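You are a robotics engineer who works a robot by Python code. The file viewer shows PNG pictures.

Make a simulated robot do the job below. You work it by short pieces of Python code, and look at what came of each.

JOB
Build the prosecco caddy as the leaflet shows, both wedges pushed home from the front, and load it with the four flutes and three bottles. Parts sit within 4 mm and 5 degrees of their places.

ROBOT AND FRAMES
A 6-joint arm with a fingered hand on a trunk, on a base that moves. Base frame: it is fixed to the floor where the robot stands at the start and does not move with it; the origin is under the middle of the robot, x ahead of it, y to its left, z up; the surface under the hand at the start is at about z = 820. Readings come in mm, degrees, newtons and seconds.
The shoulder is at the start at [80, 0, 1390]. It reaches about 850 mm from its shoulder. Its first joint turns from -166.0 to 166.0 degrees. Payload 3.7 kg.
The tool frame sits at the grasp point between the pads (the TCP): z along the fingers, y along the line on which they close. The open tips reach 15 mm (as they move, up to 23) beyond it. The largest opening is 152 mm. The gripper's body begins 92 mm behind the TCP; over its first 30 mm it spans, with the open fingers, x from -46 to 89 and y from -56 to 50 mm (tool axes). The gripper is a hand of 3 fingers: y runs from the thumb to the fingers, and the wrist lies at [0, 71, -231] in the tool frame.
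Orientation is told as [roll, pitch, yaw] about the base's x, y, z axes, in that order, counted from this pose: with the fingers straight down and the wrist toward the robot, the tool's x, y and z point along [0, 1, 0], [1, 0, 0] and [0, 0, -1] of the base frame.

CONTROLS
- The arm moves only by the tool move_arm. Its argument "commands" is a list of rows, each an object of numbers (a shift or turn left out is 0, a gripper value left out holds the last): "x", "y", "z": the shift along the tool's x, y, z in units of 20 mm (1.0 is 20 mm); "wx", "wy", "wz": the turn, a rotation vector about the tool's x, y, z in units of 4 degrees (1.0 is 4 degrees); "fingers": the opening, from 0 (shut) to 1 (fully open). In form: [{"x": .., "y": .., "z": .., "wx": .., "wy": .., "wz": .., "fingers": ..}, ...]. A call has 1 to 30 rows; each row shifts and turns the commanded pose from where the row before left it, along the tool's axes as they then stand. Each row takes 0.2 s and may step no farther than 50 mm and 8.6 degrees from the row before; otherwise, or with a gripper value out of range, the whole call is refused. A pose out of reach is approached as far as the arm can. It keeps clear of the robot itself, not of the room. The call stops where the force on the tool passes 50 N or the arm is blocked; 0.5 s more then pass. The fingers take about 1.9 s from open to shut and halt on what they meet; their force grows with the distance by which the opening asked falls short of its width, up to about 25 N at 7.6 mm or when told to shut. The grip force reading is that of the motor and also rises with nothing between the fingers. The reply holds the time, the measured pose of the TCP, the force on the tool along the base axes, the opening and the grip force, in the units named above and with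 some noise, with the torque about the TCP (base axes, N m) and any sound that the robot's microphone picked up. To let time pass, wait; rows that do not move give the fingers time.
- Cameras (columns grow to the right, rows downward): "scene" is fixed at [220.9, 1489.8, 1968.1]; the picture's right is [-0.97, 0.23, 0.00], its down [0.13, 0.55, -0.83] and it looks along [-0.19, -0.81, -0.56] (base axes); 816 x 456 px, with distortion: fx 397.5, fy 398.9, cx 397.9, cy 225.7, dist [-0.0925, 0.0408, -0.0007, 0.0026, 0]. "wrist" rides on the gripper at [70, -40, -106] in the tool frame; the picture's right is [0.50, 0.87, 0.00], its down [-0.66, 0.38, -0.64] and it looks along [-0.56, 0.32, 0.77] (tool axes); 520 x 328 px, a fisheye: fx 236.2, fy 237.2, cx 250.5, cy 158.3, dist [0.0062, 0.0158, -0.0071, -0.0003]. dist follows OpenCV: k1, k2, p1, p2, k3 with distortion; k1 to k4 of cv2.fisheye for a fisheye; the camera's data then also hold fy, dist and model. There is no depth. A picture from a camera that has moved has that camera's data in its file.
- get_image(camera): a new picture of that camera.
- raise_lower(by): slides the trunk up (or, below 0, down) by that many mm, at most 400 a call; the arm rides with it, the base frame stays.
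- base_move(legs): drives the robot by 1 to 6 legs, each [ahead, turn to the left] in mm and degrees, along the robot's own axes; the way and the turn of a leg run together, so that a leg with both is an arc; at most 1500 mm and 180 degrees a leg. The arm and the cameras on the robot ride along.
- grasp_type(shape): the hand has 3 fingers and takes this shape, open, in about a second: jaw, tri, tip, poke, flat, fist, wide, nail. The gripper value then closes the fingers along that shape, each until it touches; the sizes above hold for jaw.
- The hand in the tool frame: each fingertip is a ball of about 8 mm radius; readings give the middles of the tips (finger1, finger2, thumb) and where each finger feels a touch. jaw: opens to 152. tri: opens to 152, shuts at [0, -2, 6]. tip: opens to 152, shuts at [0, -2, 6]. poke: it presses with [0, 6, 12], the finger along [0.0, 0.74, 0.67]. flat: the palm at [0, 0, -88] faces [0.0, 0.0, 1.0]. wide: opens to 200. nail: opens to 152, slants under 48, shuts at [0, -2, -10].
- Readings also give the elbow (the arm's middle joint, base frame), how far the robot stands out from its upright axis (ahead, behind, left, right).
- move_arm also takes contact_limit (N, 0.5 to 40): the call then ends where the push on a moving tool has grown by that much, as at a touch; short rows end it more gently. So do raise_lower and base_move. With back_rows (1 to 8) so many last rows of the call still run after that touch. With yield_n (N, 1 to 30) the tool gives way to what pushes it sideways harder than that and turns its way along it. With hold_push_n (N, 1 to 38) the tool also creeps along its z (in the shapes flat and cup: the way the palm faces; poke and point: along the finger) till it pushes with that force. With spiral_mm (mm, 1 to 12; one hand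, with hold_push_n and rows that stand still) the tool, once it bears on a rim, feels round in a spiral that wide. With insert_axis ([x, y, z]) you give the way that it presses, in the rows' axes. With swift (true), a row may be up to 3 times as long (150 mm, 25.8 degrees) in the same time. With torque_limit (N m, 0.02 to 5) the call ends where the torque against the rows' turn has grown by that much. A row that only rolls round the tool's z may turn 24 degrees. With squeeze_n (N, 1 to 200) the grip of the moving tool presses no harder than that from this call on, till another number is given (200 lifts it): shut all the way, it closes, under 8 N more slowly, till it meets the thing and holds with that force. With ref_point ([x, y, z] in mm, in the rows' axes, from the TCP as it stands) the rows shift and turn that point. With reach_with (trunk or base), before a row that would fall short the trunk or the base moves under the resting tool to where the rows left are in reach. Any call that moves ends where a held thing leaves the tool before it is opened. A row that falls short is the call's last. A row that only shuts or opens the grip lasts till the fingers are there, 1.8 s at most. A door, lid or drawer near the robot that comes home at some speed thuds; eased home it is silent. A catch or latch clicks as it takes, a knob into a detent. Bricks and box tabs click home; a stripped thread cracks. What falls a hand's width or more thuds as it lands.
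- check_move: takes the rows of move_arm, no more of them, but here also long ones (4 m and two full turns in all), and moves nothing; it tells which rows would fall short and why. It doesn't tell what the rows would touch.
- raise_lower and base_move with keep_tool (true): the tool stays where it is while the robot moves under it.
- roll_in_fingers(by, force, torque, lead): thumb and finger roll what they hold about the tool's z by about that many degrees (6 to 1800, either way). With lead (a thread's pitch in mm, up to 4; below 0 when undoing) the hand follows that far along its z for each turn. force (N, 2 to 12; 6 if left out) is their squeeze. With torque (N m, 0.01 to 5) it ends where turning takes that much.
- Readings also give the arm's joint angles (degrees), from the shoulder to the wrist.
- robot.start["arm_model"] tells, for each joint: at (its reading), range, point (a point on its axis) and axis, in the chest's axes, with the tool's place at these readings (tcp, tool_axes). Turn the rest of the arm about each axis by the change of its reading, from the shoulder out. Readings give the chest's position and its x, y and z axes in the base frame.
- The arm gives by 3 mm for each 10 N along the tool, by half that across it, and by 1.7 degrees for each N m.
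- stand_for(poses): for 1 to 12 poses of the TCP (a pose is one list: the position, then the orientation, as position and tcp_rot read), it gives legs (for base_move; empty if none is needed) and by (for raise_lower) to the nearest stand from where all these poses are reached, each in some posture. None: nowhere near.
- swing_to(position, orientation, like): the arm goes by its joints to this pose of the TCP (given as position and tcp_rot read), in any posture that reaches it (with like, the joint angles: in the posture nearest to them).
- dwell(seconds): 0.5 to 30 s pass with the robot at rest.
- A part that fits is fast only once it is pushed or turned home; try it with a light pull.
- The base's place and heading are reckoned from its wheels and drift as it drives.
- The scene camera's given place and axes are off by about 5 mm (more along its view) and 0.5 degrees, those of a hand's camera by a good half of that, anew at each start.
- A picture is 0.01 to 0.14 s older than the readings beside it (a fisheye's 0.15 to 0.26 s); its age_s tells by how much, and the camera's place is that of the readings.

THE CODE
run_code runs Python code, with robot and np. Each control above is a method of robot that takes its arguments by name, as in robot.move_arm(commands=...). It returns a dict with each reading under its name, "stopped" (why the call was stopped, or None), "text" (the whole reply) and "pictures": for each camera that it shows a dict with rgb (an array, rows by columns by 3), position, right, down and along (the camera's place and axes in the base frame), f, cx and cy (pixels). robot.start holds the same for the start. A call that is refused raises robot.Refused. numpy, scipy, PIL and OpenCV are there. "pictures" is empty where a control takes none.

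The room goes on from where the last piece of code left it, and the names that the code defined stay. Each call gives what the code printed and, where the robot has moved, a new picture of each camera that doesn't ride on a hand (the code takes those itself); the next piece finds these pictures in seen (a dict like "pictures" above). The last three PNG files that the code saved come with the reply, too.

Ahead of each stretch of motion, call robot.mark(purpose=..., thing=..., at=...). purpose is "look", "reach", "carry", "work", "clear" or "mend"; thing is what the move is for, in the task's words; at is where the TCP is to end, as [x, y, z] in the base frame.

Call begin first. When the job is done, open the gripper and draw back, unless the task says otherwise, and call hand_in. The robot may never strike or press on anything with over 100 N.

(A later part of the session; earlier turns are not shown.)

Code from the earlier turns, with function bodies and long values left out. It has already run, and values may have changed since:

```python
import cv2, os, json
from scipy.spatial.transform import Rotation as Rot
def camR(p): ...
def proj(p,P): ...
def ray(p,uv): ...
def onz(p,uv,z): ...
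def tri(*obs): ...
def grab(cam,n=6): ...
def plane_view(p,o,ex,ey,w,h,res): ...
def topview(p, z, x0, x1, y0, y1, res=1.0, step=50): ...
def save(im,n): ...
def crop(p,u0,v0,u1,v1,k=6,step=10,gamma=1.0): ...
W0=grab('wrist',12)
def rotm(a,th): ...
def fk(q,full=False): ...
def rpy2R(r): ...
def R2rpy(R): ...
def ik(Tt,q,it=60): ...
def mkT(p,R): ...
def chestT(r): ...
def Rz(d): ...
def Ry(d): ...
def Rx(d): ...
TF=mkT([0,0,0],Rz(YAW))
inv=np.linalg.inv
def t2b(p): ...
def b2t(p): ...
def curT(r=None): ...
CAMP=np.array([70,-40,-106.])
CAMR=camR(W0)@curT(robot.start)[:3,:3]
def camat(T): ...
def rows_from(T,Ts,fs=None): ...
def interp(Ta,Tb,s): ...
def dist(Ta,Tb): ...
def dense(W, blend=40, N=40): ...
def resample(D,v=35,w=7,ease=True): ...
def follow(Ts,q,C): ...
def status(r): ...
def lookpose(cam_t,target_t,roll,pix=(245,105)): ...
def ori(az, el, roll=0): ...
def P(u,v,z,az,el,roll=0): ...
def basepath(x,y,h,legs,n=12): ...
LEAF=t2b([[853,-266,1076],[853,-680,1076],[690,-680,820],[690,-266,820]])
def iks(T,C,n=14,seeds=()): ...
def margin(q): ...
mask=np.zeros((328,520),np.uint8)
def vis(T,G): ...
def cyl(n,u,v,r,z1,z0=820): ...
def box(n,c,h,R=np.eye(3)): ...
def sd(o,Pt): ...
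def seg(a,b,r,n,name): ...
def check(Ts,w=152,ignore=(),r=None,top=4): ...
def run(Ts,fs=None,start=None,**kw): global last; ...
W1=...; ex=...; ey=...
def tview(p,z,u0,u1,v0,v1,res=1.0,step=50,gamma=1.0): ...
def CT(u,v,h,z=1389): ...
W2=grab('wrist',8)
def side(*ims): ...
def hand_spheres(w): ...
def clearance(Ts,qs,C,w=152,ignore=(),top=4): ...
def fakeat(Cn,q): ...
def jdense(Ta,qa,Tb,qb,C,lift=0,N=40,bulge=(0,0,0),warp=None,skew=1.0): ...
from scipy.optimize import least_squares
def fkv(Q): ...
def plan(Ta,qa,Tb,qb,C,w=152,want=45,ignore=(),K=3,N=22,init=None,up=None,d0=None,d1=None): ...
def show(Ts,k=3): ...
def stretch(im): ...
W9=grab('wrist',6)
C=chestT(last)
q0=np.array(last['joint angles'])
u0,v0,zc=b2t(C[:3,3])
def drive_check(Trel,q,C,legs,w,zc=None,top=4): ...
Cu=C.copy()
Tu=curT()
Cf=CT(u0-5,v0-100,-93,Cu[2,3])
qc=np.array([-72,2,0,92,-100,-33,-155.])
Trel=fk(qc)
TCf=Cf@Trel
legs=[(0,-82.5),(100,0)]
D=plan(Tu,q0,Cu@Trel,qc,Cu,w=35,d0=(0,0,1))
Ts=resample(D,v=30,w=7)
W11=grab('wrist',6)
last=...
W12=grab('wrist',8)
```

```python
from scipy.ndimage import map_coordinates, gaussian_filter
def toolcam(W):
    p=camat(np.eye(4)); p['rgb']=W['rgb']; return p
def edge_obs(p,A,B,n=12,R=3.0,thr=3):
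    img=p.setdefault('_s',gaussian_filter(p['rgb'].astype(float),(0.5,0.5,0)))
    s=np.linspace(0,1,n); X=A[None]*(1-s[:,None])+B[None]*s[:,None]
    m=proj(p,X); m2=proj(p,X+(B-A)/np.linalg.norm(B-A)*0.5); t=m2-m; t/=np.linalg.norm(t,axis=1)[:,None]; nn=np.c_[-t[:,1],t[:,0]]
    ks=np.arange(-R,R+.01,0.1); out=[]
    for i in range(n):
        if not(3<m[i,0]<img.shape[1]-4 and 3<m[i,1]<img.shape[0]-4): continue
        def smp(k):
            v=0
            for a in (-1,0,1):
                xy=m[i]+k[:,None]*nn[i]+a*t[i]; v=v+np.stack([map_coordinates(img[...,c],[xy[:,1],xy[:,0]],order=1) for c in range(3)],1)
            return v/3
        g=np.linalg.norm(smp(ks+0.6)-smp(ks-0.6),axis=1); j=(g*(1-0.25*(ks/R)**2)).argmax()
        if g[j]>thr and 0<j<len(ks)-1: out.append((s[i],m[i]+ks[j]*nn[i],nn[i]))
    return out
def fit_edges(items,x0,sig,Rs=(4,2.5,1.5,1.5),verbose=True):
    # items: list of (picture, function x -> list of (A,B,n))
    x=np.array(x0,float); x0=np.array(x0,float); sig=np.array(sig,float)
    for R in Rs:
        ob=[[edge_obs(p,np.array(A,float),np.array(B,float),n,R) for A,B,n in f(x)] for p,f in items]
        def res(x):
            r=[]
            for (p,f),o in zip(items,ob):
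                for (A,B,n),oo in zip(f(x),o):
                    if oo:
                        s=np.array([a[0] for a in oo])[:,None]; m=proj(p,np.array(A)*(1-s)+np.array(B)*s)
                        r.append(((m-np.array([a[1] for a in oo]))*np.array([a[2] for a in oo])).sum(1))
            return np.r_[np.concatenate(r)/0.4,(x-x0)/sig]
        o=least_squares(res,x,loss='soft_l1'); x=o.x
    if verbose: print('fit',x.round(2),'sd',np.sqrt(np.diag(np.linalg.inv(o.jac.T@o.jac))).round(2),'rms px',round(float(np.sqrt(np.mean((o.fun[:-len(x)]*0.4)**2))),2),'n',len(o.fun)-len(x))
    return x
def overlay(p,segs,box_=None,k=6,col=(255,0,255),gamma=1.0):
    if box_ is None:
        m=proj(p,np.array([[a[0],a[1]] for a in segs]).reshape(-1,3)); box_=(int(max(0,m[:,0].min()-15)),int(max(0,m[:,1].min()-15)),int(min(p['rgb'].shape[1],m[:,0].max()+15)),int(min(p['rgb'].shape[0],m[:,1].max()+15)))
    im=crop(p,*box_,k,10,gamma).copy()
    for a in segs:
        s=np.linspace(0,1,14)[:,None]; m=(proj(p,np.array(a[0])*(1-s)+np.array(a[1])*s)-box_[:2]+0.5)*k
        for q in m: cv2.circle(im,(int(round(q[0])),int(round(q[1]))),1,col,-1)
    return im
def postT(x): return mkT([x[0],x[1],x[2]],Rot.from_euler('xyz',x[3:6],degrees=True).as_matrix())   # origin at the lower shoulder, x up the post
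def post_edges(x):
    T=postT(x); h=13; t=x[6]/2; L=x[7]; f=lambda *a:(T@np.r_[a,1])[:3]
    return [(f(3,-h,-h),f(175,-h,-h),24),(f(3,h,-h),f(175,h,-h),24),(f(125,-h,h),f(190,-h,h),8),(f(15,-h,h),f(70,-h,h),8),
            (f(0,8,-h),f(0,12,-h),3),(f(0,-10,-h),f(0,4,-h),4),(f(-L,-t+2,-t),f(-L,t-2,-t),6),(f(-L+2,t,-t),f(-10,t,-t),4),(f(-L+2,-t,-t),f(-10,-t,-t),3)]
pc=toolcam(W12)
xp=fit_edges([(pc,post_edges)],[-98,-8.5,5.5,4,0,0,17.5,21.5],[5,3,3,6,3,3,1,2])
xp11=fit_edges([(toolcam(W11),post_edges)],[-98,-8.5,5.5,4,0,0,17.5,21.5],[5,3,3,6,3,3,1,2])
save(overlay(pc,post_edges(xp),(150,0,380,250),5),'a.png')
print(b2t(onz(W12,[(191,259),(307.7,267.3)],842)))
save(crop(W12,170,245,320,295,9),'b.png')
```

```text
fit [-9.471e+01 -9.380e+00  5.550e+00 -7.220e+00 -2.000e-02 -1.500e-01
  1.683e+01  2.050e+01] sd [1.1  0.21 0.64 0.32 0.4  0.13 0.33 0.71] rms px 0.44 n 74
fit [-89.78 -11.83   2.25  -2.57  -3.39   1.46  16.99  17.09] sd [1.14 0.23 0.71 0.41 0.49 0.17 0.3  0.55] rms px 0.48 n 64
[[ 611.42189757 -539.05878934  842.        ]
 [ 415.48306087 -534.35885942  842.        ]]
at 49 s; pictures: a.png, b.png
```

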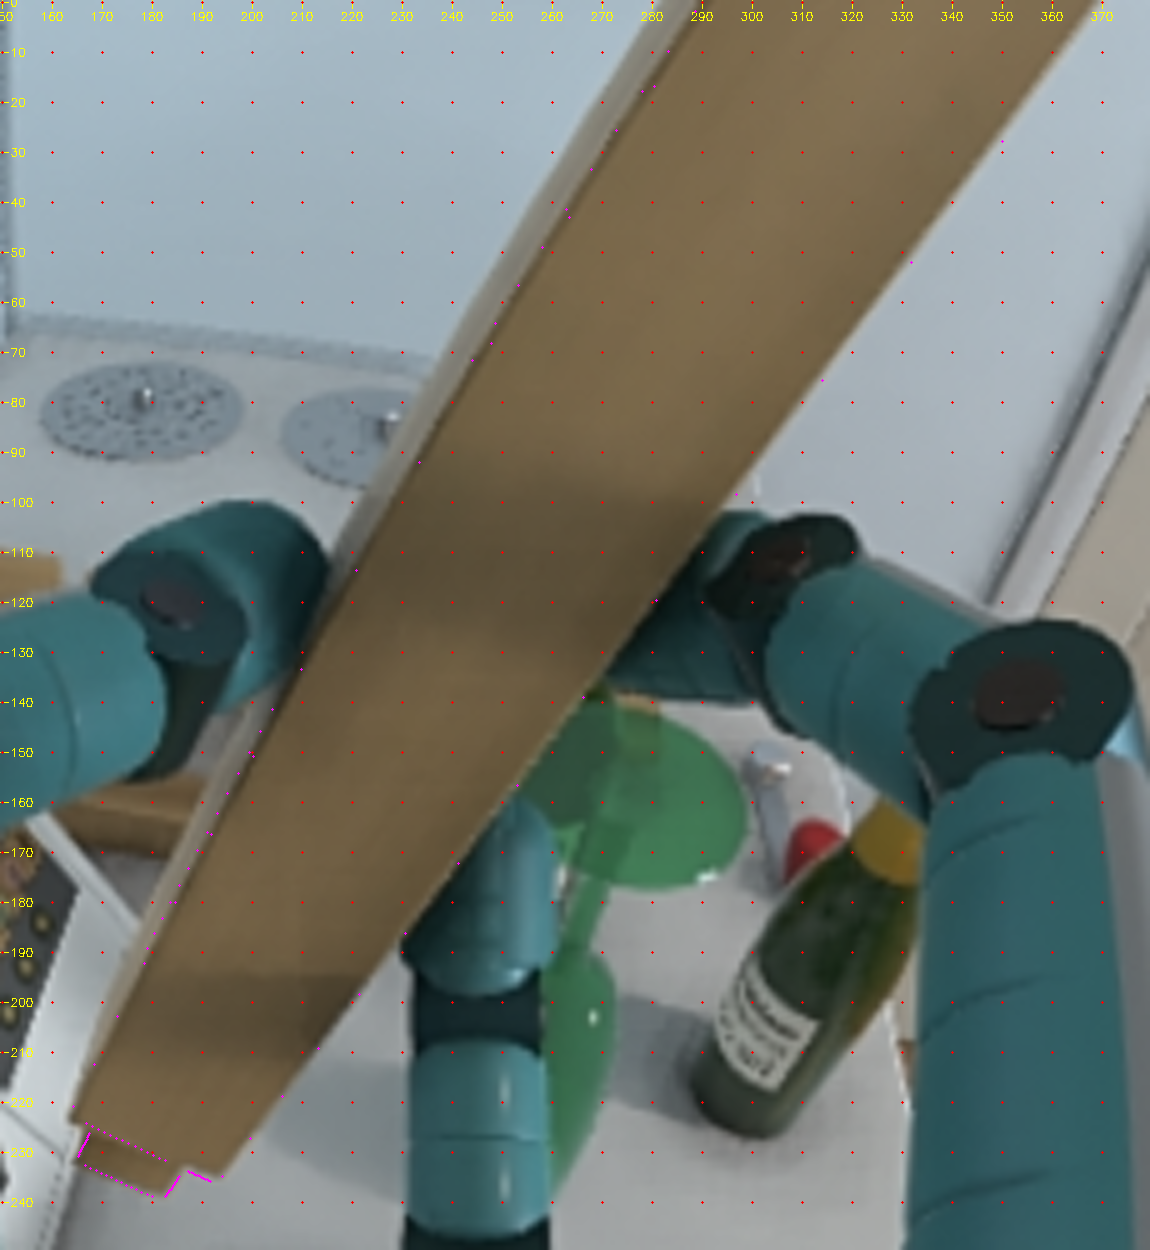

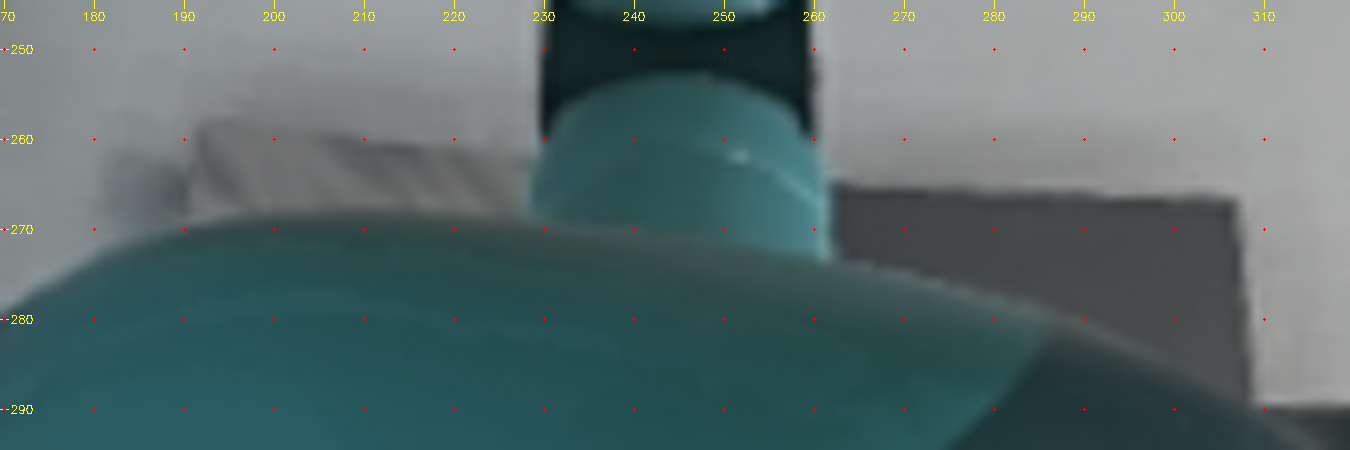

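```python
np.set_printoptions(suppress=True,linewidth=160)
xp=fit_edges([(pc,post_edges)],[-96,-8.8,5.5,-3,0,0,17.3,21.5],[5,3,3,6,3,3,1,2],Rs=(2.5,2,1.5,1.5))
p9=toolcam(W9)
x9=fit_edges([(p9,post_edges)],[-95,-7.5,3,0,0,0,17.3,21.5],[5,3,3,6,3,3,1,2],Rs=(2.5,2,1.5,1.5))
save(side(overlay(pc,post_edges(xp),(155,130,260,245),7),overlay(p9,post_edges(x9),(155,130,260,245),7)),'a.png')
save(side(overlay(pc,post_edges(xp),(210,0,330,120),6),overlay(p9,post_edges(x9),(210,0,330,120),6)),'b.png')
```

```text
fit [-94.44  -9.16   5.44  -8.19   0.46  -0.47  16.59  21.14] sd [1.04 0.18 0.59 0.2  0.29 0.08 0.38 0.71] rms px 0.42 n 80
fit [-94.05  -7.85   3.07   1.9   -0.13  -0.1   16.61  19.85] sd [1.26 0.21 0.75 0.19 0.35 0.1  0.35 0.54] rms px 0.46 n 80
at 49 s; pictures: a.png, b.png
```

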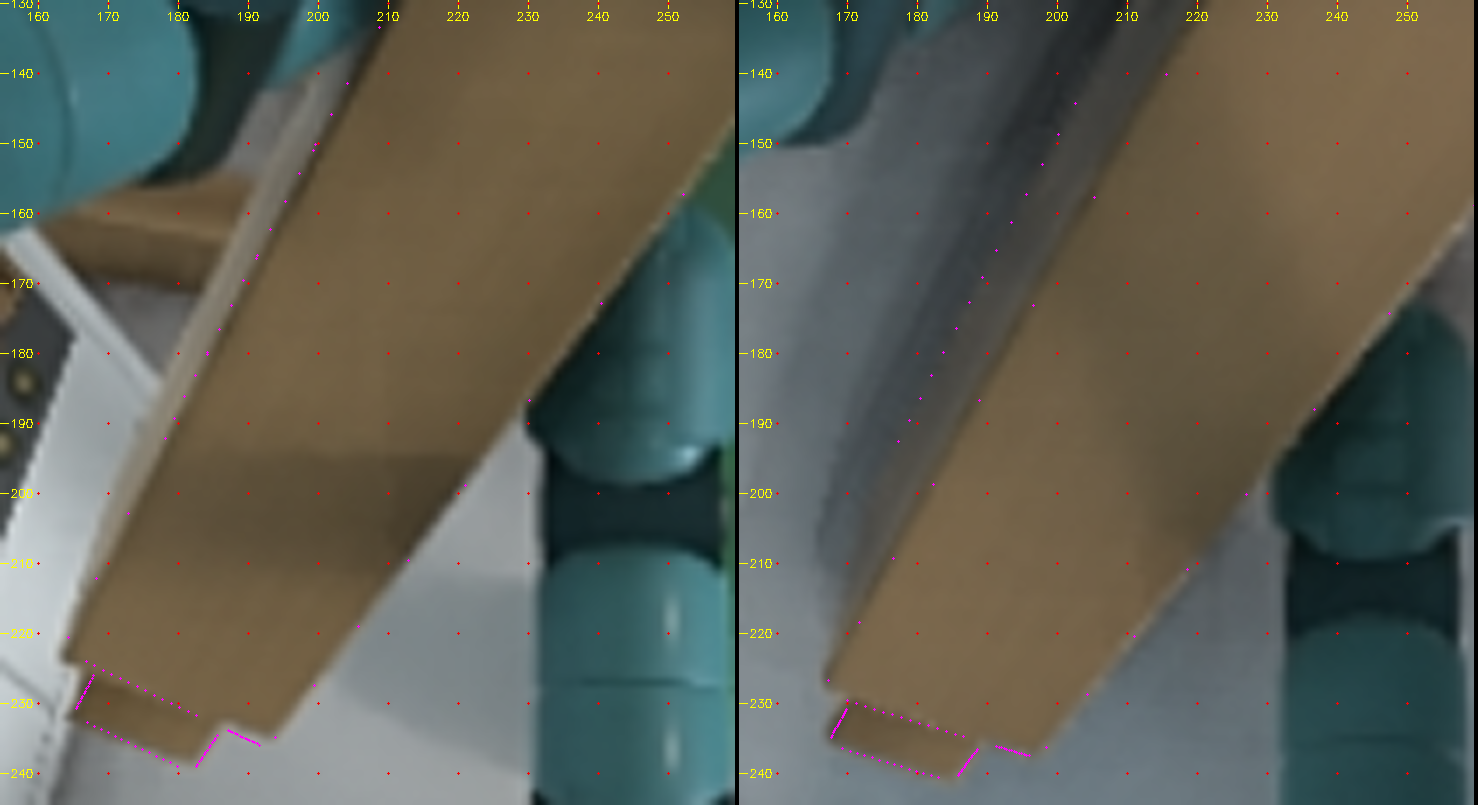

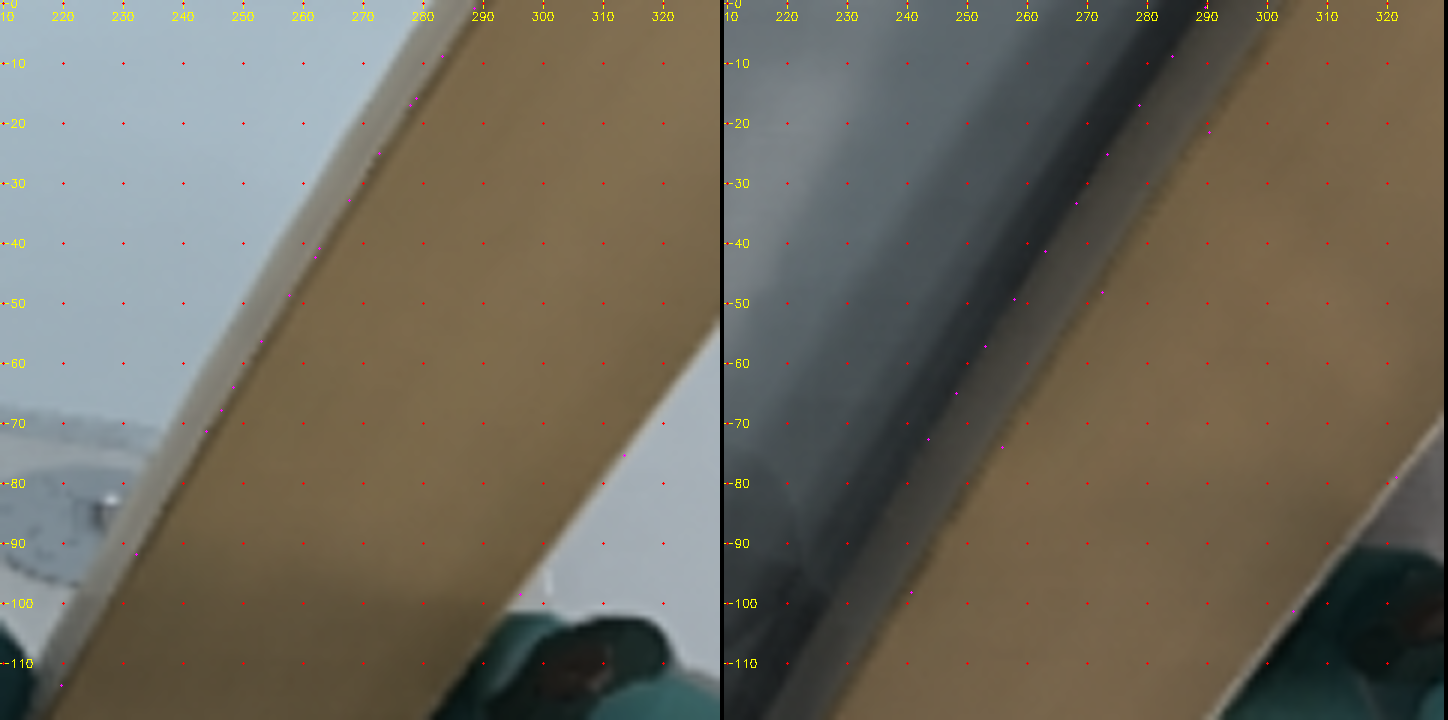

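```python
xp=fit_edges([(pc,post_edges)],[-94.5,-8.6,5.5,-2.5,0.2,-0.3,16.7,21],[5,3,3,6,3,3,1,2],Rs=(1.8,1.5,1.5))
save(side(overlay(pc,post_edges(xp),(155,130,260,245),7),overlay(pc,post_edges(xp),(210,0,330,120),6)),'a.png')
def rereg(meas,canon):
    # meas: points in the present table frame, canon: where they belong
    global TF
    a=np.array(canon,float)[:,:2]; b=np.array(meas,float)[:,:2]; ac=a-a.mean(0); bc=b-b.mean(0)
    th=np.degrees(np.arctan2((ac[:,0]*bc[:,1]-ac[:,1]*bc[:,0]).sum(),(ac*bc).sum())); R=Rz(th)
    t=np.r_[b.mean(0),0]-R@np.r_[a.mean(0),0]; TF=TF@mkT(t,R); print('rereg',round(th,2),(b.mean(0)-a.mean(0)).round(1),'res',np.abs(ac@R[:2,:2].T-bc).max().round(1))
TF0=TF.copy()
save(tview(W0,842,420,660,-550,-110,0.3,20),'b.png')
```

```text
fit [-95.25  -9.27   5.81  -6.76  -0.01  -0.14  16.59  20.73] sd [1.12 0.2  0.65 0.25 0.35 0.09 0.31 0.67] rms px 0.42 n 74
at 49 s; pictures: a.png, b.png
```

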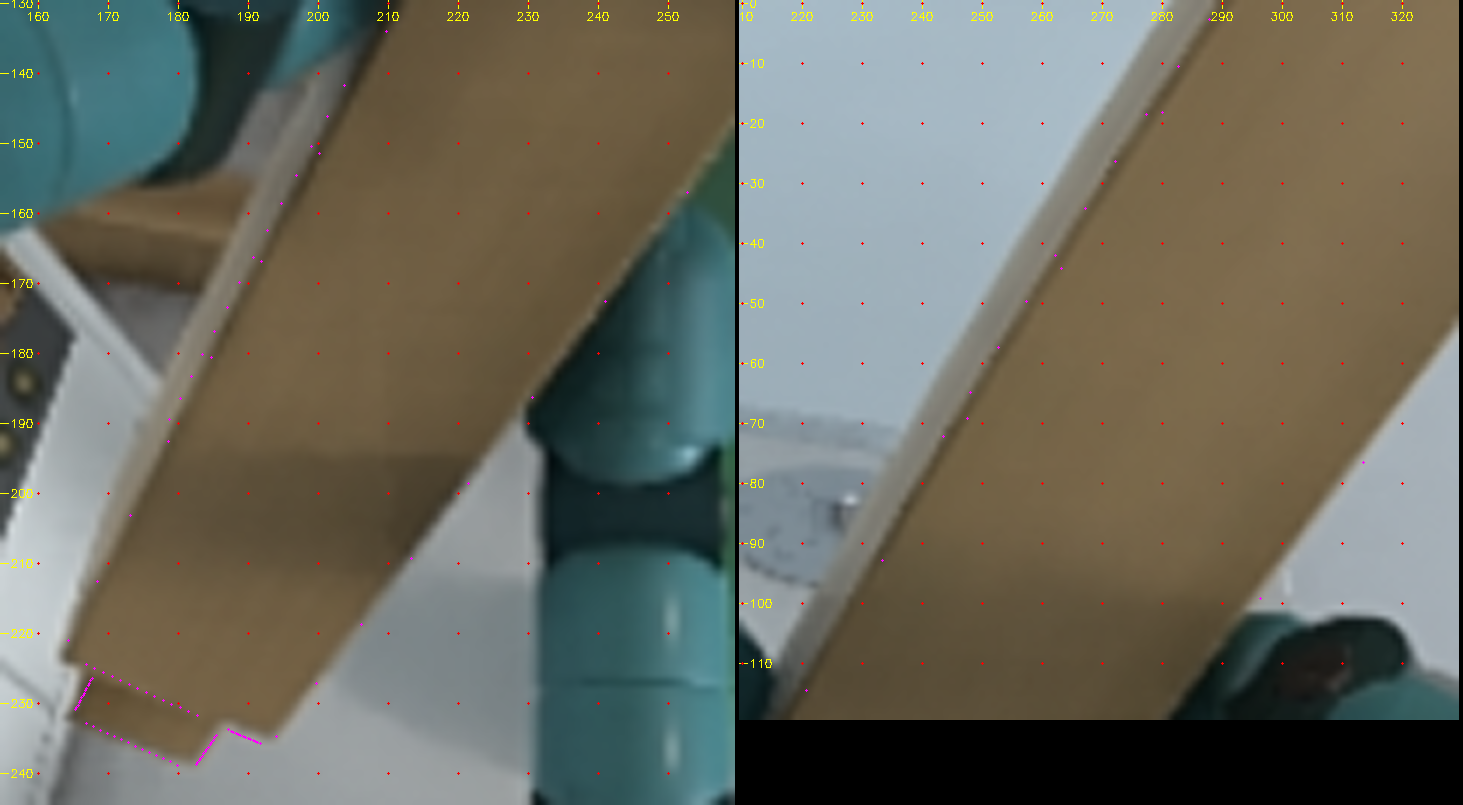

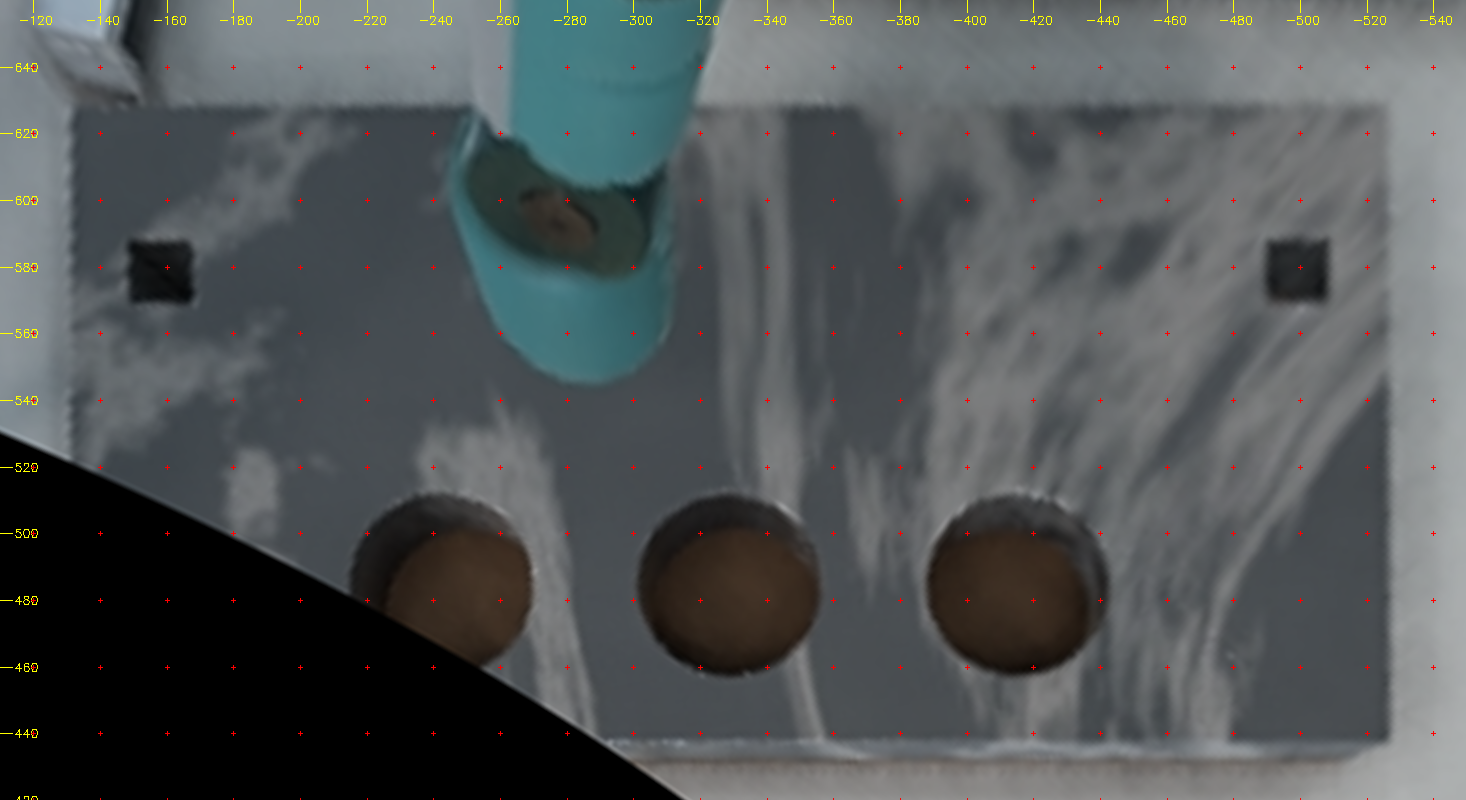

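```python
xp=fit_edges([(pc,post_edges)],[-95,-9.1,5.7,-3.7,0,-0.15,16.6,20.8],[5,3,3,6,3,3,1,2],Rs=(1.6,1.5,1.5))
ps=[robot.get_image(camera='wrist')['pictures']['wrist'] for i in range(8)]
print(np.std([p['position'] for p in ps],0),np.std([p['along'] for p in ps],0))
def rect(p,o,ex,ey,w,h,res,msk=None):
    im=plane_view(p,o,ex,ey,w,h,res); g=cv2.cvtColor(im,cv2.COLOR_RGB2GRAY).astype(np.float32)
    mk=dict(p); mk['rgb']=msk.astype(np.uint8)*255
    m=plane_view(mk,o,ex,ey,w,h,res)>250
    return g,m
def handmask(p,extra=None):
    rgb=p['rgb'].astype(int); teal=(rgb[...,1]-rgb[...,0]>14)&(rgb[...,2]-rgb[...,0]>14)&(abs(rgb[...,1]-rgb[...,2])<22)&(rgb[...,0]<0.75*rgb[...,1])
    m=(mask>0) if extra is None else extra>0
    m=cv2.dilate((m|teal|(rgb.sum(2)<15)).astype(np.uint8),np.ones((7,7),np.uint8))>0
    return ~m
m12=np.zeros((328,520),np.uint8)
for poly in ([(85,290),(88,220),(100,125),(200,97),(225,100),(283,0),(372,0),(300,100),(322,100),(378,125),(396,290),(415,327),(60,327)],): cv2.fillPoly(m12,[np.array(poly)],1)
cv2.fillPoly(m12,[np.array([(143,172),(186,157),(166,222),(150,262)])],0)
MS={'W0':handmask(W0),'W1':handmask(W1),'W2':handmask(W2),'W12':handmask(W12,m12)}
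PICS={'W0':W0,'W1':W1,'W2':W2,'W12':W12}
OFF={'W0':np.eye(4),'W1':np.eye(4),'W2':TF0@mkT([0,0,0],np.eye(3))@mkT([-2,-5,0],np.eye(3))@inv(TF0),'W12':TF0@mkT([513.5,-536.7,0],Rz(-1.4))@mkT([-533,527,0],np.eye(3))@inv(TF0)}
def match(ref,oth,o,ex,ey,w,h,res,half=22,srch=16,step=18,minstd=6):
    V={}
    for n in [ref]+oth:
        M=OFF[n]; V[n]=rect(PICS[n],M[:3,:3]@o+M[:3,3],M[:3,:3]@ex,M[:3,:3]@ey,w,h,res,MS[n])
    g0,m0=V[ref]; out=[]
    for r in range(half+srch,g0.shape[0]-half-srch,step):
        for c in range(half+srch,g0.shape[1]-half-srch,step):
            if not m0[r-half:r+half+1,c-half:c+half+1].all(): continue
            t=g0[r-half:r+half+1,c-half:c+half+1]; gy,gx=np.gradient(cv2.GaussianBlur(t,(0,0),1.5)); ev=np.linalg.eigvalsh([[ (gx*gx).mean(),(gx*gy).mean()],[(gx*gy).mean(),(gy*gy).mean()]])
            if ev[0]<0.25 or ev[0]/ev[1]<0.15: continue
            X=o+c*res*ex+r*res*ey; ob={ref:proj(PICS[ref],OFF[ref][:3,:3]@X+OFF[ref][:3,3])}
            for n in oth:
                g,m=V[n]; sc=cv2.matchTemplate(g[r-half-srch:r+half+srch+1,c-half-srch:c+half+srch+1],t,cv2.TM_CCOEFF_NORMED)
                j,i=np.unravel_index(sc.argmax(),sc.shape)
                if sc[j,i]<0.85 or not(0<j<2*srch and 0<i<2*srch): continue
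                rr_,cc=r+j-srch,c+i-srch
                if not m[rr_-half:rr_+half+1,cc-half:cc+half+1].all(): continue
                dj=0.5*(sc[j-1,i]-sc[j+1,i])/(sc[j-1,i]-2*sc[j,i]+sc[j+1,i]); di=0.5*(sc[j,i-1]-sc[j,i+1])/(sc[j,i-1]-2*sc[j,i]+sc[j,i+1])
                Xn=o+(cc+di)*res*ex+(rr_+dj)*res*ey; ob[n]=proj(PICS[n],OFF[n][:3,:3]@Xn+OFF[n][:3,3])
            if len(ob)>1: out.append((X,ob))
    return out
Lm=match('W1',['W0','W2','W12'],LEAF[0]-20*ex-20*ey,ex,ey,460,350,0.8,half=18)
Bm_=match('W0',['W1','W2','W12'],TF0[:3,:3]@[660,-100,846],-TF0[:3,1],-TF0[:3,0],460,260,0.8,half=14,step=12)
from collections import Counter
print(len(Lm),Counter(k for X,o in Lm for k in o),len(Bm_),Counter(k for X,o in Bm_ for k in o))
```

```text
fit [-93.93  -9.44   4.99  -7.56  -0.24  -0.19  16.56  20.45] sd [1.06 0.2  0.62 0.28 0.36 0.12 0.33 0.7 ] rms px 0.45 n 77
[0. 0. 0.] [0. 0. 0.]
285 Counter({'W1': 285, 'W2': 284, 'W0': 71, 'W12': 59}) 45 Counter({'W0': 45, 'W2': 43, 'W1': 40})
at 49 s; pictures: none, as the robot has not moved
```

```python
for r in (10,40,70):
    print(r,[(c,W12['rgb'][r,c].tolist()) for c in range(int(276-0.6*r)-2,int(276-0.6*r)+16)])
def hand_of(p):
    Rc=camR(p); R=Rc.T@CAMR_N; return mkT(np.array(p['position'])-R@CAMP,R)
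# nominal camera axes in the tool frame
al=np.array([-70,40,96.]); al/=np.linalg.norm(al); rt=np.array([40,70,0.]); rt/=np.linalg.norm(rt); CAMR_N=np.array([rt,np.cross(al,rt),al]); print(CAMR_N.round(3),CAMR.round(3))
```

```text
10 [(268, [169, 188, 199]), (269, [169, 187, 199]), (270, [170, 188, 199]), (271, [170, 188, 199]), (272, [171, 188, 200]), (273, [173, 189, 198]), (274, [172, 184, 189]), (275, [150, 156, 154]), (276, [136, 137, 130]), (277, [134, 133, 122]), (278, [133, 130, 120]), (279, [129, 126, 116]), (280, [130, 127, 116]), (281, [135, 130, 117]), (282, [128, 120, 105]), (283, [108, 98, 78]), (284, [98, 84, 61]), (285, [108, 92, 66])]
40 [(250, [161, 179, 190]), (251, [162, 179, 190]), (252, [162, 180, 190]), (253, [163, 180, 190]), (254, [166, 181, 190]), (255, [166, 177, 182]), (256, [149, 156, 154]), (257, [139, 140, 133]), (258, [136, 134, 124]), (259, [132, 129, 119]), (260, [129, 126, 116]), (261, [131, 126, 116]), (262, [135, 130, 117]), (263, [121, 113, 97]), (264, [105, 94, 73]), (265, [102, 88, 64]), (266, [114, 97, 70]), (267, [121, 103, 75])]
70 [(232, [148, 164, 173]), (233, [154, 170, 179]), (234, [157, 173, 182]), (235, [157, 173, 183]), (236, [158, 173, 182]), (237, [162, 175, 181]), (238, [147, 156, 157]), (239, [136, 139, 135]), (240, [130, 129, 122]), (241, [126, 125, 116]), (242, [125, 123, 114]), (243, [127, 124, 114]), (244, [127, 122, 109]), (245, [108, 100, 82]), (246, [91, 80, 58]), (247, [97, 84, 58]), (248, [111, 96, 68]), (249, [114, 98, 69])]
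[[ 0.496  0.868  0.   ]
 [-0.665  0.38  -0.643]
 [-0.558  0.319  0.766]] [[ 0.502  0.865 -0.001]
 [-0.661  0.383 -0.645]
 [-0.557  0.324  0.764]]
at 49 s; pictures: none, as the robot has not moved
```

```python
for roll in (-4,-2,0):
    x=[-95,-9.1,5.7,roll,0,-0.15,16.6,20.8]
    for A,B,n in post_edges(x)[:4]:
        o=edge_obs(pc,A,B,n,2.5)
        print(roll,[round(float((a[1]-proj(pc,A*(1-a[0])+B*a[0]))@a[2]),1) for a in o])
```

```text
-4 [-1.2, -2.0, -1.6, -1.2, -1.4, -1.4, -1.8, -1.7, -2.0, -2.1, -2.4, -0.9, -1.3, -1.2, -1.3, -1.3, -1.7, -1.8, -2.0, -2.0]
-4 [-0.8, -0.9, -0.7, -1.0, -1.0, -0.9, -0.9, -1.0, -1.1, -0.7, -0.8, -1.0, -0.7, -0.8, -0.9, -1.2, -1.2, -1.4, -1.9, -2.0, -2.3, -2.3, -2.4, -2.4]
-4 [0.7, 0.7, 0.6, 0.5, 0.4]
-4 [1.2, 1.2, 1.2, 1.0, 1.0, 0.8, 1.0, 0.6]
-2 [-1.7, -2.3, -1.9, -1.9, -2.0, -2.4, -1.0, -1.4, -2.0, -2.2, -2.1, -1.9, -2.3]
-2 [-1.0, -1.2, -1.1, -1.3, -1.3, -1.2, -1.2, -1.3, -1.6, -1.0, -1.2, -1.5, -1.1, -1.5, -1.4, -1.6, -1.7, -1.8]
-2 [1.2, 1.4, 1.2, 1.4, 1.2]
-2 [1.8, 1.7, 1.6, 1.6, 1.4, 1.3, 1.0]
0 [-1.5, -1.8, -2.0, -2.2]
0 [-1.3, -1.5, -1.3, -1.6, -1.6, -1.6, -1.5, -1.6, -2.1, -1.5, -1.5, -1.9, -1.5, -1.9, -2.1, -2.1, -2.2, -2.3]
0 [1.9, 2.0, 2.0, 2.2, 1.9]
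0 [2.2, 2.2, 2.1, -2.1, 1.9, 2.1, 2.1, 1.7]
at 49 s; pictures: none, as the robot has not moved
```

```python
def edge_obs(p,A,B,n=12,R=3.0,thr=3):
    img=p.get('_s')
    if img is None: img=p['_s']=gaussian_filter(p['rgb'].astype(float),(0.5,0.5,0))
    s=np.linspace(0,1,n); X=A[None]*(1-s[:,None])+B[None]*s[:,None]
    m=proj(p,X); m2=proj(p,X+(B-A)/np.linalg.norm(B-A)*0.5); t=m2-m; t/=np.linalg.norm(t,axis=1)[:,None]; nn=np.c_[-t[:,1],t[:,0]]
    ks=np.arange(-R,R+.01,0.1); out=[]
    for i in range(n):
        if not(3<m[i,0]<img.shape[1]-4 and 3<m[i,1]<img.shape[0]-4): continue
        if '_ok' in p and not p['_ok'][int(m[i,1]),int(m[i,0])]: continue
        def smp(k):
            v=0
            for a in (-1,0,1):
                xy=m[i]+k[:,None]*nn[i]+a*t[i]; v=v+np.stack([map_coordinates(img[...,c],[xy[:,1],xy[:,0]],order=1) for c in range(3)],1)
            return v/3
        g=np.linalg.norm(smp(ks+0.8)-smp(ks-0.8),axis=1); j=g.argmax()
        if g[j]>thr and 0<j<len(ks)-1: out.append((s[i],m[i]+ks[j]*nn[i],nn[i]))
    return out
xp=fit_edges([(pc,post_edges)],[-95,-9.8,5.5,-1.3,0,-0.15,16.6,20.8],[5,3,3,6,3,3,1,2],Rs=(2.5,2,1.5))
x9=fit_edges([(p9,post_edges)],[-94,-7.7,3,1,0,0,16.6,20.8],[5,3,3,6,3,3,1,2],Rs=(2,1.5,1.5))
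save(side(overlay(pc,post_edges(xp),(155,130,260,245),7),overlay(pc,post_edges(xp),(210,0,330,120),6)),'a.png')
def corr(p,c):
    # camera with a mount correction c: shift (camera axes, mm), turn (camera axes, deg)
    R=camR(p); q={k:v for k,v in p.items()}; q['position']=np.array(p['position'])+R.T@np.array(c[:3])
    R2=Rot.from_rotvec(c[3:6],degrees=True).as_matrix().T@R; q['right'],q['down'],q['along']=R2; return q
names=['W0','W1','W2','W12']; tracks=[(X,o,0) for X,o in Lm if 'W0' in o or 'W12' in o][::1]+[(X,o,0) for X,o in Lm if len(o)==2][::6]+[(X,o,1) for X,o in Bm_]
nL=np.cross(ex,ey)
def ba_res(x):
    c=x[:6]; cams={}
    for i,n in enumerate(names):
        cams[n]=corr(corr(PICS[n],c),x[6+6*i:12+6*i])
    Fr={'W0':np.eye(4),'W1':np.eye(4)}
    for n,k in (('W2',30),('W12',33)): Fr[n]=OFF[n]@mkT([500,-500,0],np.eye(3))@mkT([x[k],x[k+1],0],Rz(x[k+2]))@mkT([-500,500,0],np.eye(3))
    nl=nL+x[37]*ex*0.01+x[38]*ey*0.01; dl=nl@LEAF.mean(0)+x[36]; r=[]
    for typ in (0,1):
        nrm,d=(nl,dl) if typ==0 else (np.array([0,0,1.]),x[39]); ref='W1' if typ==0 else 'W0'
        for n in names:
            if n==ref: continue
            tr=[o for X,o,t in tracks if t==typ and n in o]
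            if not tr: continue
            rr_=ray(cams[ref],[o[ref] for o in tr]); o_=cams[ref]['position']; X=o_+rr_*((d-nrm@o_)/(rr_@nrm))[:,None]
            r.append((proj(cams[n],X@Fr[n][:3,:3].T+Fr[n][:3,3])-np.array([o[n] for o in tr])).ravel()/0.5)
    r.append(c/[1.7,1.7,2.5,.25,.25,.25]); r.append(x[6:30]/np.tile([.6,.6,.6,.12,.12,.12],4))
    return np.concatenate(r)
x0=np.zeros(40); x0[39]=846
o=least_squares(ba_res,x0,loss='soft_l1'); sdv=np.sqrt(np.diag(np.linalg.inv(o.jac.T@o.jac)))
print('cam',o.x[:6].round(2),sdv[:6].round(2)); print(o.x[6:30].reshape(4,6).round(2)); print(o.x[30:].round(2),sdv[30:].round(2)); print('rms',np.sqrt(np.mean((o.fun[:-30]*.5)**2)))
```

```text
fit [-89.58 -11.36   2.4   -1.43   0.    -0.39  16.78  20.05] sd [1.03 0.19 0.64 0.22 0.3  0.09 0.27 0.47] rms px 0.37 n 75
fit [-94.99  -7.62   3.64   1.96  -0.12  -0.14  16.37  20.21] sd [1.38 0.23 0.83 0.21 0.35 0.1  0.37 0.55] rms px 0.53 n 77
cam [ 3.    1.08 -0.03 -0.22  0.06 -0.05] [1.18 0.9  2.49 0.12 0.11 0.2 ]
[[ 0.1   0.02 -0.54 -0.12  0.02 -0.04]
 [ 0.25 -0.4  -0.03 -0.   -0.    0.01]
 [-0.13  0.39  0.38  0.04 -0.01  0.03]
 [-0.03  0.11  0.11  0.01  0.01 -0.01]]
[ -1.48   0.1   -0.66  -3.05  -1.04  -0.81  -4.82   2.1   -4.75 847.57] [1.1  1.01 0.17 2.32 1.28 0.22 4.3  0.46 0.56 3.7 ]
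rms 0.6482412073818591
at 49 s; pictures: a.png
```

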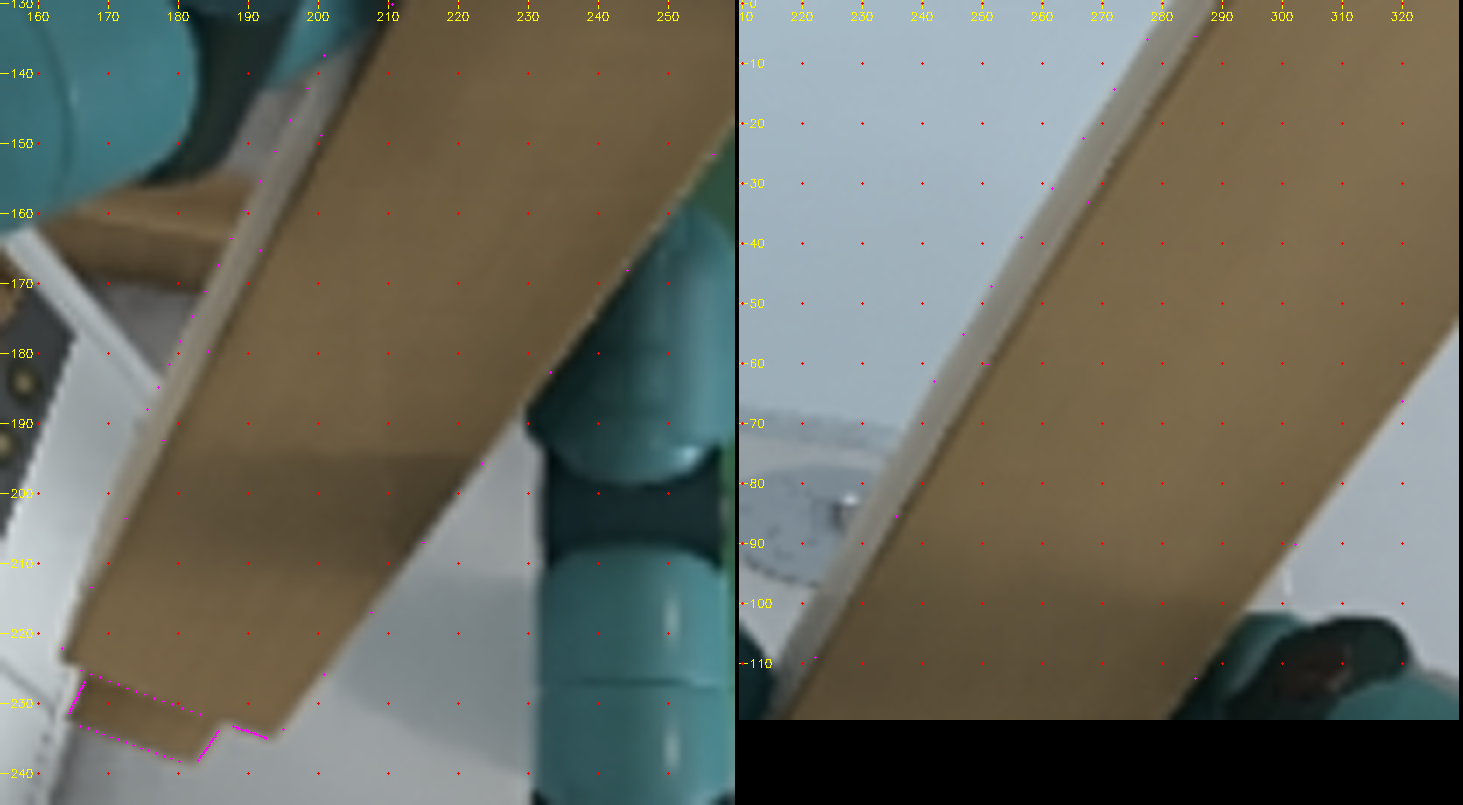

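```python
CC=np.array([3.0,1.1,0,-0.22,0.06,-0.05])
def cal(p):
    q=corr(p,CC); q.pop('_s',None); return q
_grab=grab
def grab(cam,n=6):
    p=_grab(cam,n); return cal(p) if cam=='wrist' else p
def toolcam(W):
    p=camat(np.eye(4)); p['position']=CAMP; p['right'],p['down'],p['along']=CAMR_N; p=corr(p,CC); p['rgb']=W['rgb']; return p
pc=toolcam(W12)
xp=fit_edges([(pc,post_edges)],[-91,-8.4,3.5,-1.4,0,-0.3,16.8,20.3],[5,3,0.7,6,3,3,1,2],Rs=(2,1.5,1.5))
p9=toolcam(W9); x9=fit_edges([(p9,post_edges)],[-94,-4.7,3,1,0,0,16.6,20.8],[5,3,0.7,6,3,3,1,2],Rs=(2,1.5,1.5))
ZB=849
def board_edges(x,g=None,z=None,TFx=None):
    g=BG if g is None else g; z=ZB if z is None else z; TFx=TF if TFx is None else TFx
    M=TFx@mkT([BC[0]+x[0],BC[1]+x[1],z],Rz(x[2])); f=lambda a,b:(M@[a,b,0,1])[:3]
    hu,hv,su,sv,sh,pu,pv,pr=g; E=[]
    E+=[(f(hu,-hv+4),f(hu,hv-4),24),(f(-hu,-hv+4),f(-hu,hv-4),24),(f(-hu+4,-hv),f(hu-4,-hv),14),(f(-hu+4,hv),f(hu-4,hv),14)]
    for s in(-1,1):
        for a in(-1,1): E+=[(f(su+a*sh,s*sv-sh+3),f(su+a*sh,s*sv+sh-3),3),(f(su-sh+3,s*sv+a*sh),f(su+sh-3,s*sv+a*sh),3)]
    for k in(-1,0,1):
        for t in np.radians(np.arange(0,360,30)): E.append((f(pu+pr*np.cos(t-.05),k*pv+pr*np.sin(t-.05)),f(pu+pr*np.cos(t+.05),k*pv+pr*np.sin(t+.05)),1))
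    return E
BC=np.array([530,-327.]); W0c=cal(W0); W0c['_ok']=MS['W0']
save(tview(W0c,ZB,420,660,-550,-110,0.3,20),'b.png')
```

```text
fit [-90.35  -9.01   2.16  -1.59   0.28  -0.15  16.93  20.24] sd [0.96 0.17 0.58 0.2  0.28 0.08 0.26 0.47] rms px 0.28 n 75
fit [-94.83  -5.44   2.82   1.91  -0.05   0.14  16.42  20.29] sd [0.95 0.18 0.55 0.21 0.27 0.09 0.34 0.54] rms px 0.54 n 78
at 49 s; pictures: b.png
```

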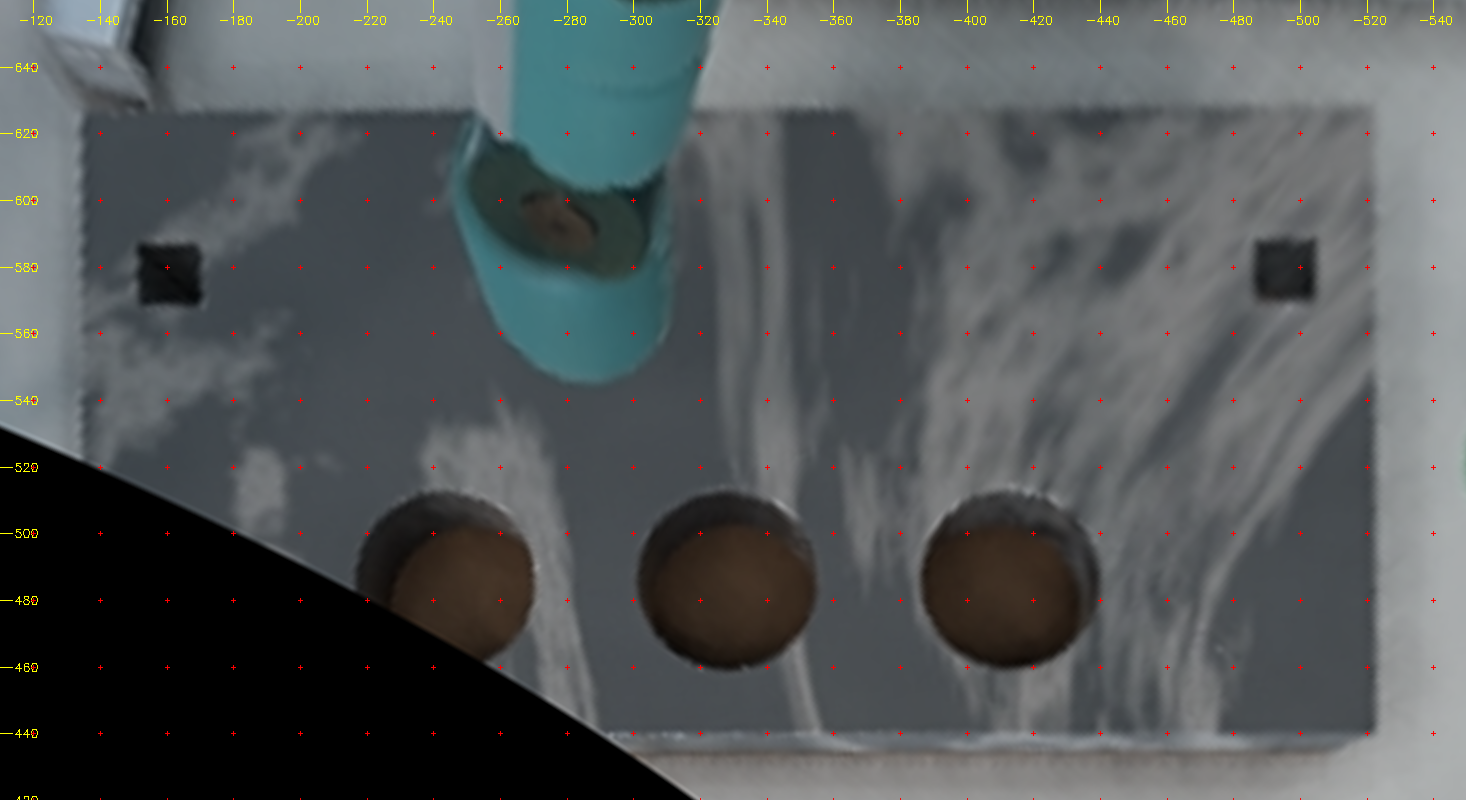

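```python
BC=np.array([533.7,-328.3]); BG=[93.7,194,45,167.3,9.2,-47.5,84.7,26.6]
xb=fit_edges([(W0c,lambda x:board_edges(x[:3],x[3:],TFx=TF0))],[0,0,0.2]+BG,[3,3,1]+[2]*8,Rs=(1.8,1.5,1.5))
BG=list(xb[3:]); BC=BC+xb[:2]; print(BC)
SOCK={'L':np.array([BC[0]+BG[2],BC[1]+BG[3],ZB]),'R':np.array([BC[0]+BG[2],BC[1]-BG[3],ZB])}; print(SOCK)
W12c=cal(W12)
meas=b2t(onz(W12c,[(191.2,257.7),(307,266.6)],ZB)); print(meas)
rereg(meas,[[BC[0]+BG[0],BC[1]-BG[1],ZB],[BC[0]-BG[0],BC[1]-BG[1],ZB]])
print(b2t(last['chest position']),last['robot x, y, heading'],np.degrees(np.arctan2(TF[1,0],TF[0,0])))
# post frame -> table: x up, z along -V
def post_pose(pt,az,xp):
    return P(*pt,az,0)@inv(postT(xp))
XP=[-92.5,-8.6,3.7,-2.6,0.1,-0.1]
C=chestT(last); q0=np.array(last['joint angles'])
for dz,dv in ((60,25),(45,10),(21,0),(0,0)):
    T=post_pose(SOCK['R']+[0,dv,dz],-90,XP)
    for zc in (1473,1420):
        Cn=C.copy(); Cn[2,3]=zc; q,e=ik(inv(Cn)@T,[-72,5,0,65,-120,-35,-145]); print(dz,zc,b2t(T[:3,3]).round(1),q.round(0),round(e,1))
    print('   socket px',proj(camat(T),t2b(SOCK['R'])).round(0))
```

```text
fit [  0.08   0.07   0.17  93.75 194.1   44.61 167.35   9.15 -47.99  84.56  26.7 ] sd [0.16 0.12 0.05 0.16 0.19 0.28 0.23 0.17 0.23 0.21 0.12] rms px 0.25 n 106
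[ 533.77621135 -328.23374163]
{'L': array([ 578.38342251, -160.88403267,  849.        ]), 'R': array([ 578.38342251, -495.58345059,  849.        ])}
[[ 607.06220407 -536.37412672  849.        ]
 [ 416.31560688 -530.78094644  849.        ]]
rereg -1.68 [-22.1 -11.2] res 1.7
[ 225.48640625  -80.93257601 1473.1       ] [178.5, -154.3, -112.2] -21.079578190069075
60 1473 [ 569.5 -467.4 1001.5] [ -74.    2.    0.   66. -122.  -37. -141.] 0.0
60 1420 [ 569.5 -467.4 1001.5] [ -74.   -2.    0.   83. -105.  -32. -162.] 0.0
   socket px [173. 226.]
45 1473 [ 569.5 -482.4  986.5] [ -71.    5.    0.   59. -130.  -38. -133.] 0.0
45 1420 [ 569.5 -482.4  986.5] [ -71.   -0.    0.   78. -113.  -30. -154.] 0.0
   socket px [173. 232.]
21 1473 [ 569.5 -492.4  962.5] [ -69.    9.    0.   46. -140.  -43. -122.] 0.0
21 1420 [ 569.5 -492.4  962.5] [ -69.    2.    0.   69. -124.  -32. -142.] 0.0
   socket px [177. 229.]
0 1473 [ 569.5 -492.4  941.5] [ -69.   16.    0.   28. -146.  -51. -113.] 0.0
0 1420 [ 569.5 -492.4  941.5] [ -69.    4.    0.   61. -131.  -35. -134.] 0.0
   socket px [184. 218.]
at 49 s; pictures: none, as the robot has not moved
```

```python
box('board',[BC[0],BC[1],835],[94,194,14])
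T=post_pose(SOCK['R']+[0,0,70],-90,XP)
Ts=resample(dense([curT(),T]),v=22,w=4); qs=check(Ts,w=35)
run(Ts); print(last['fingertips'])
W13=grab('wrist',12)
save(overlay(W13,board_edges([0,0,0]),(100,150,400,300),5),'a.png')
save(tview(W13,ZB,540,640,-545,-445,0.1,10),'b.png')
```

```text
rows 8 ikerr 0.0 margin 17.0 maxdq 4.0 qend [ -69.    2.    0.   68. -125.  -32. -140.] [('board', (36, 'post', 7)), ('fluteGR', (64, 'post', 7)), ('table', (65, 'post', 7)), ('column', (82, 'upper', 7))]
stopped None | t 50.9 | tab [ 568.9 -490.5 1010.5] rpy [89.6, 0.1, 161.5] F(tab) [-0.7 -0.3 -1.6] w 37.1 g 9.5 q [-69.3, 2.0, 0.0, 68.5, -124.2, -31.7, -140.8]
   touch [[20.3, 5.0, 4.6], [-19.5, 6.6, 3.5], [0.5, -22.3, 5.8]]
   joints allow a turn about the tool's z of [50.0, 0.0]
[[19.9, 11.1, 5.1], [-20.1, 12.6, 4.3], [-0.5, -28.1, 5.4]]
at 51 s; pictures: scene, a.png, b.png
```

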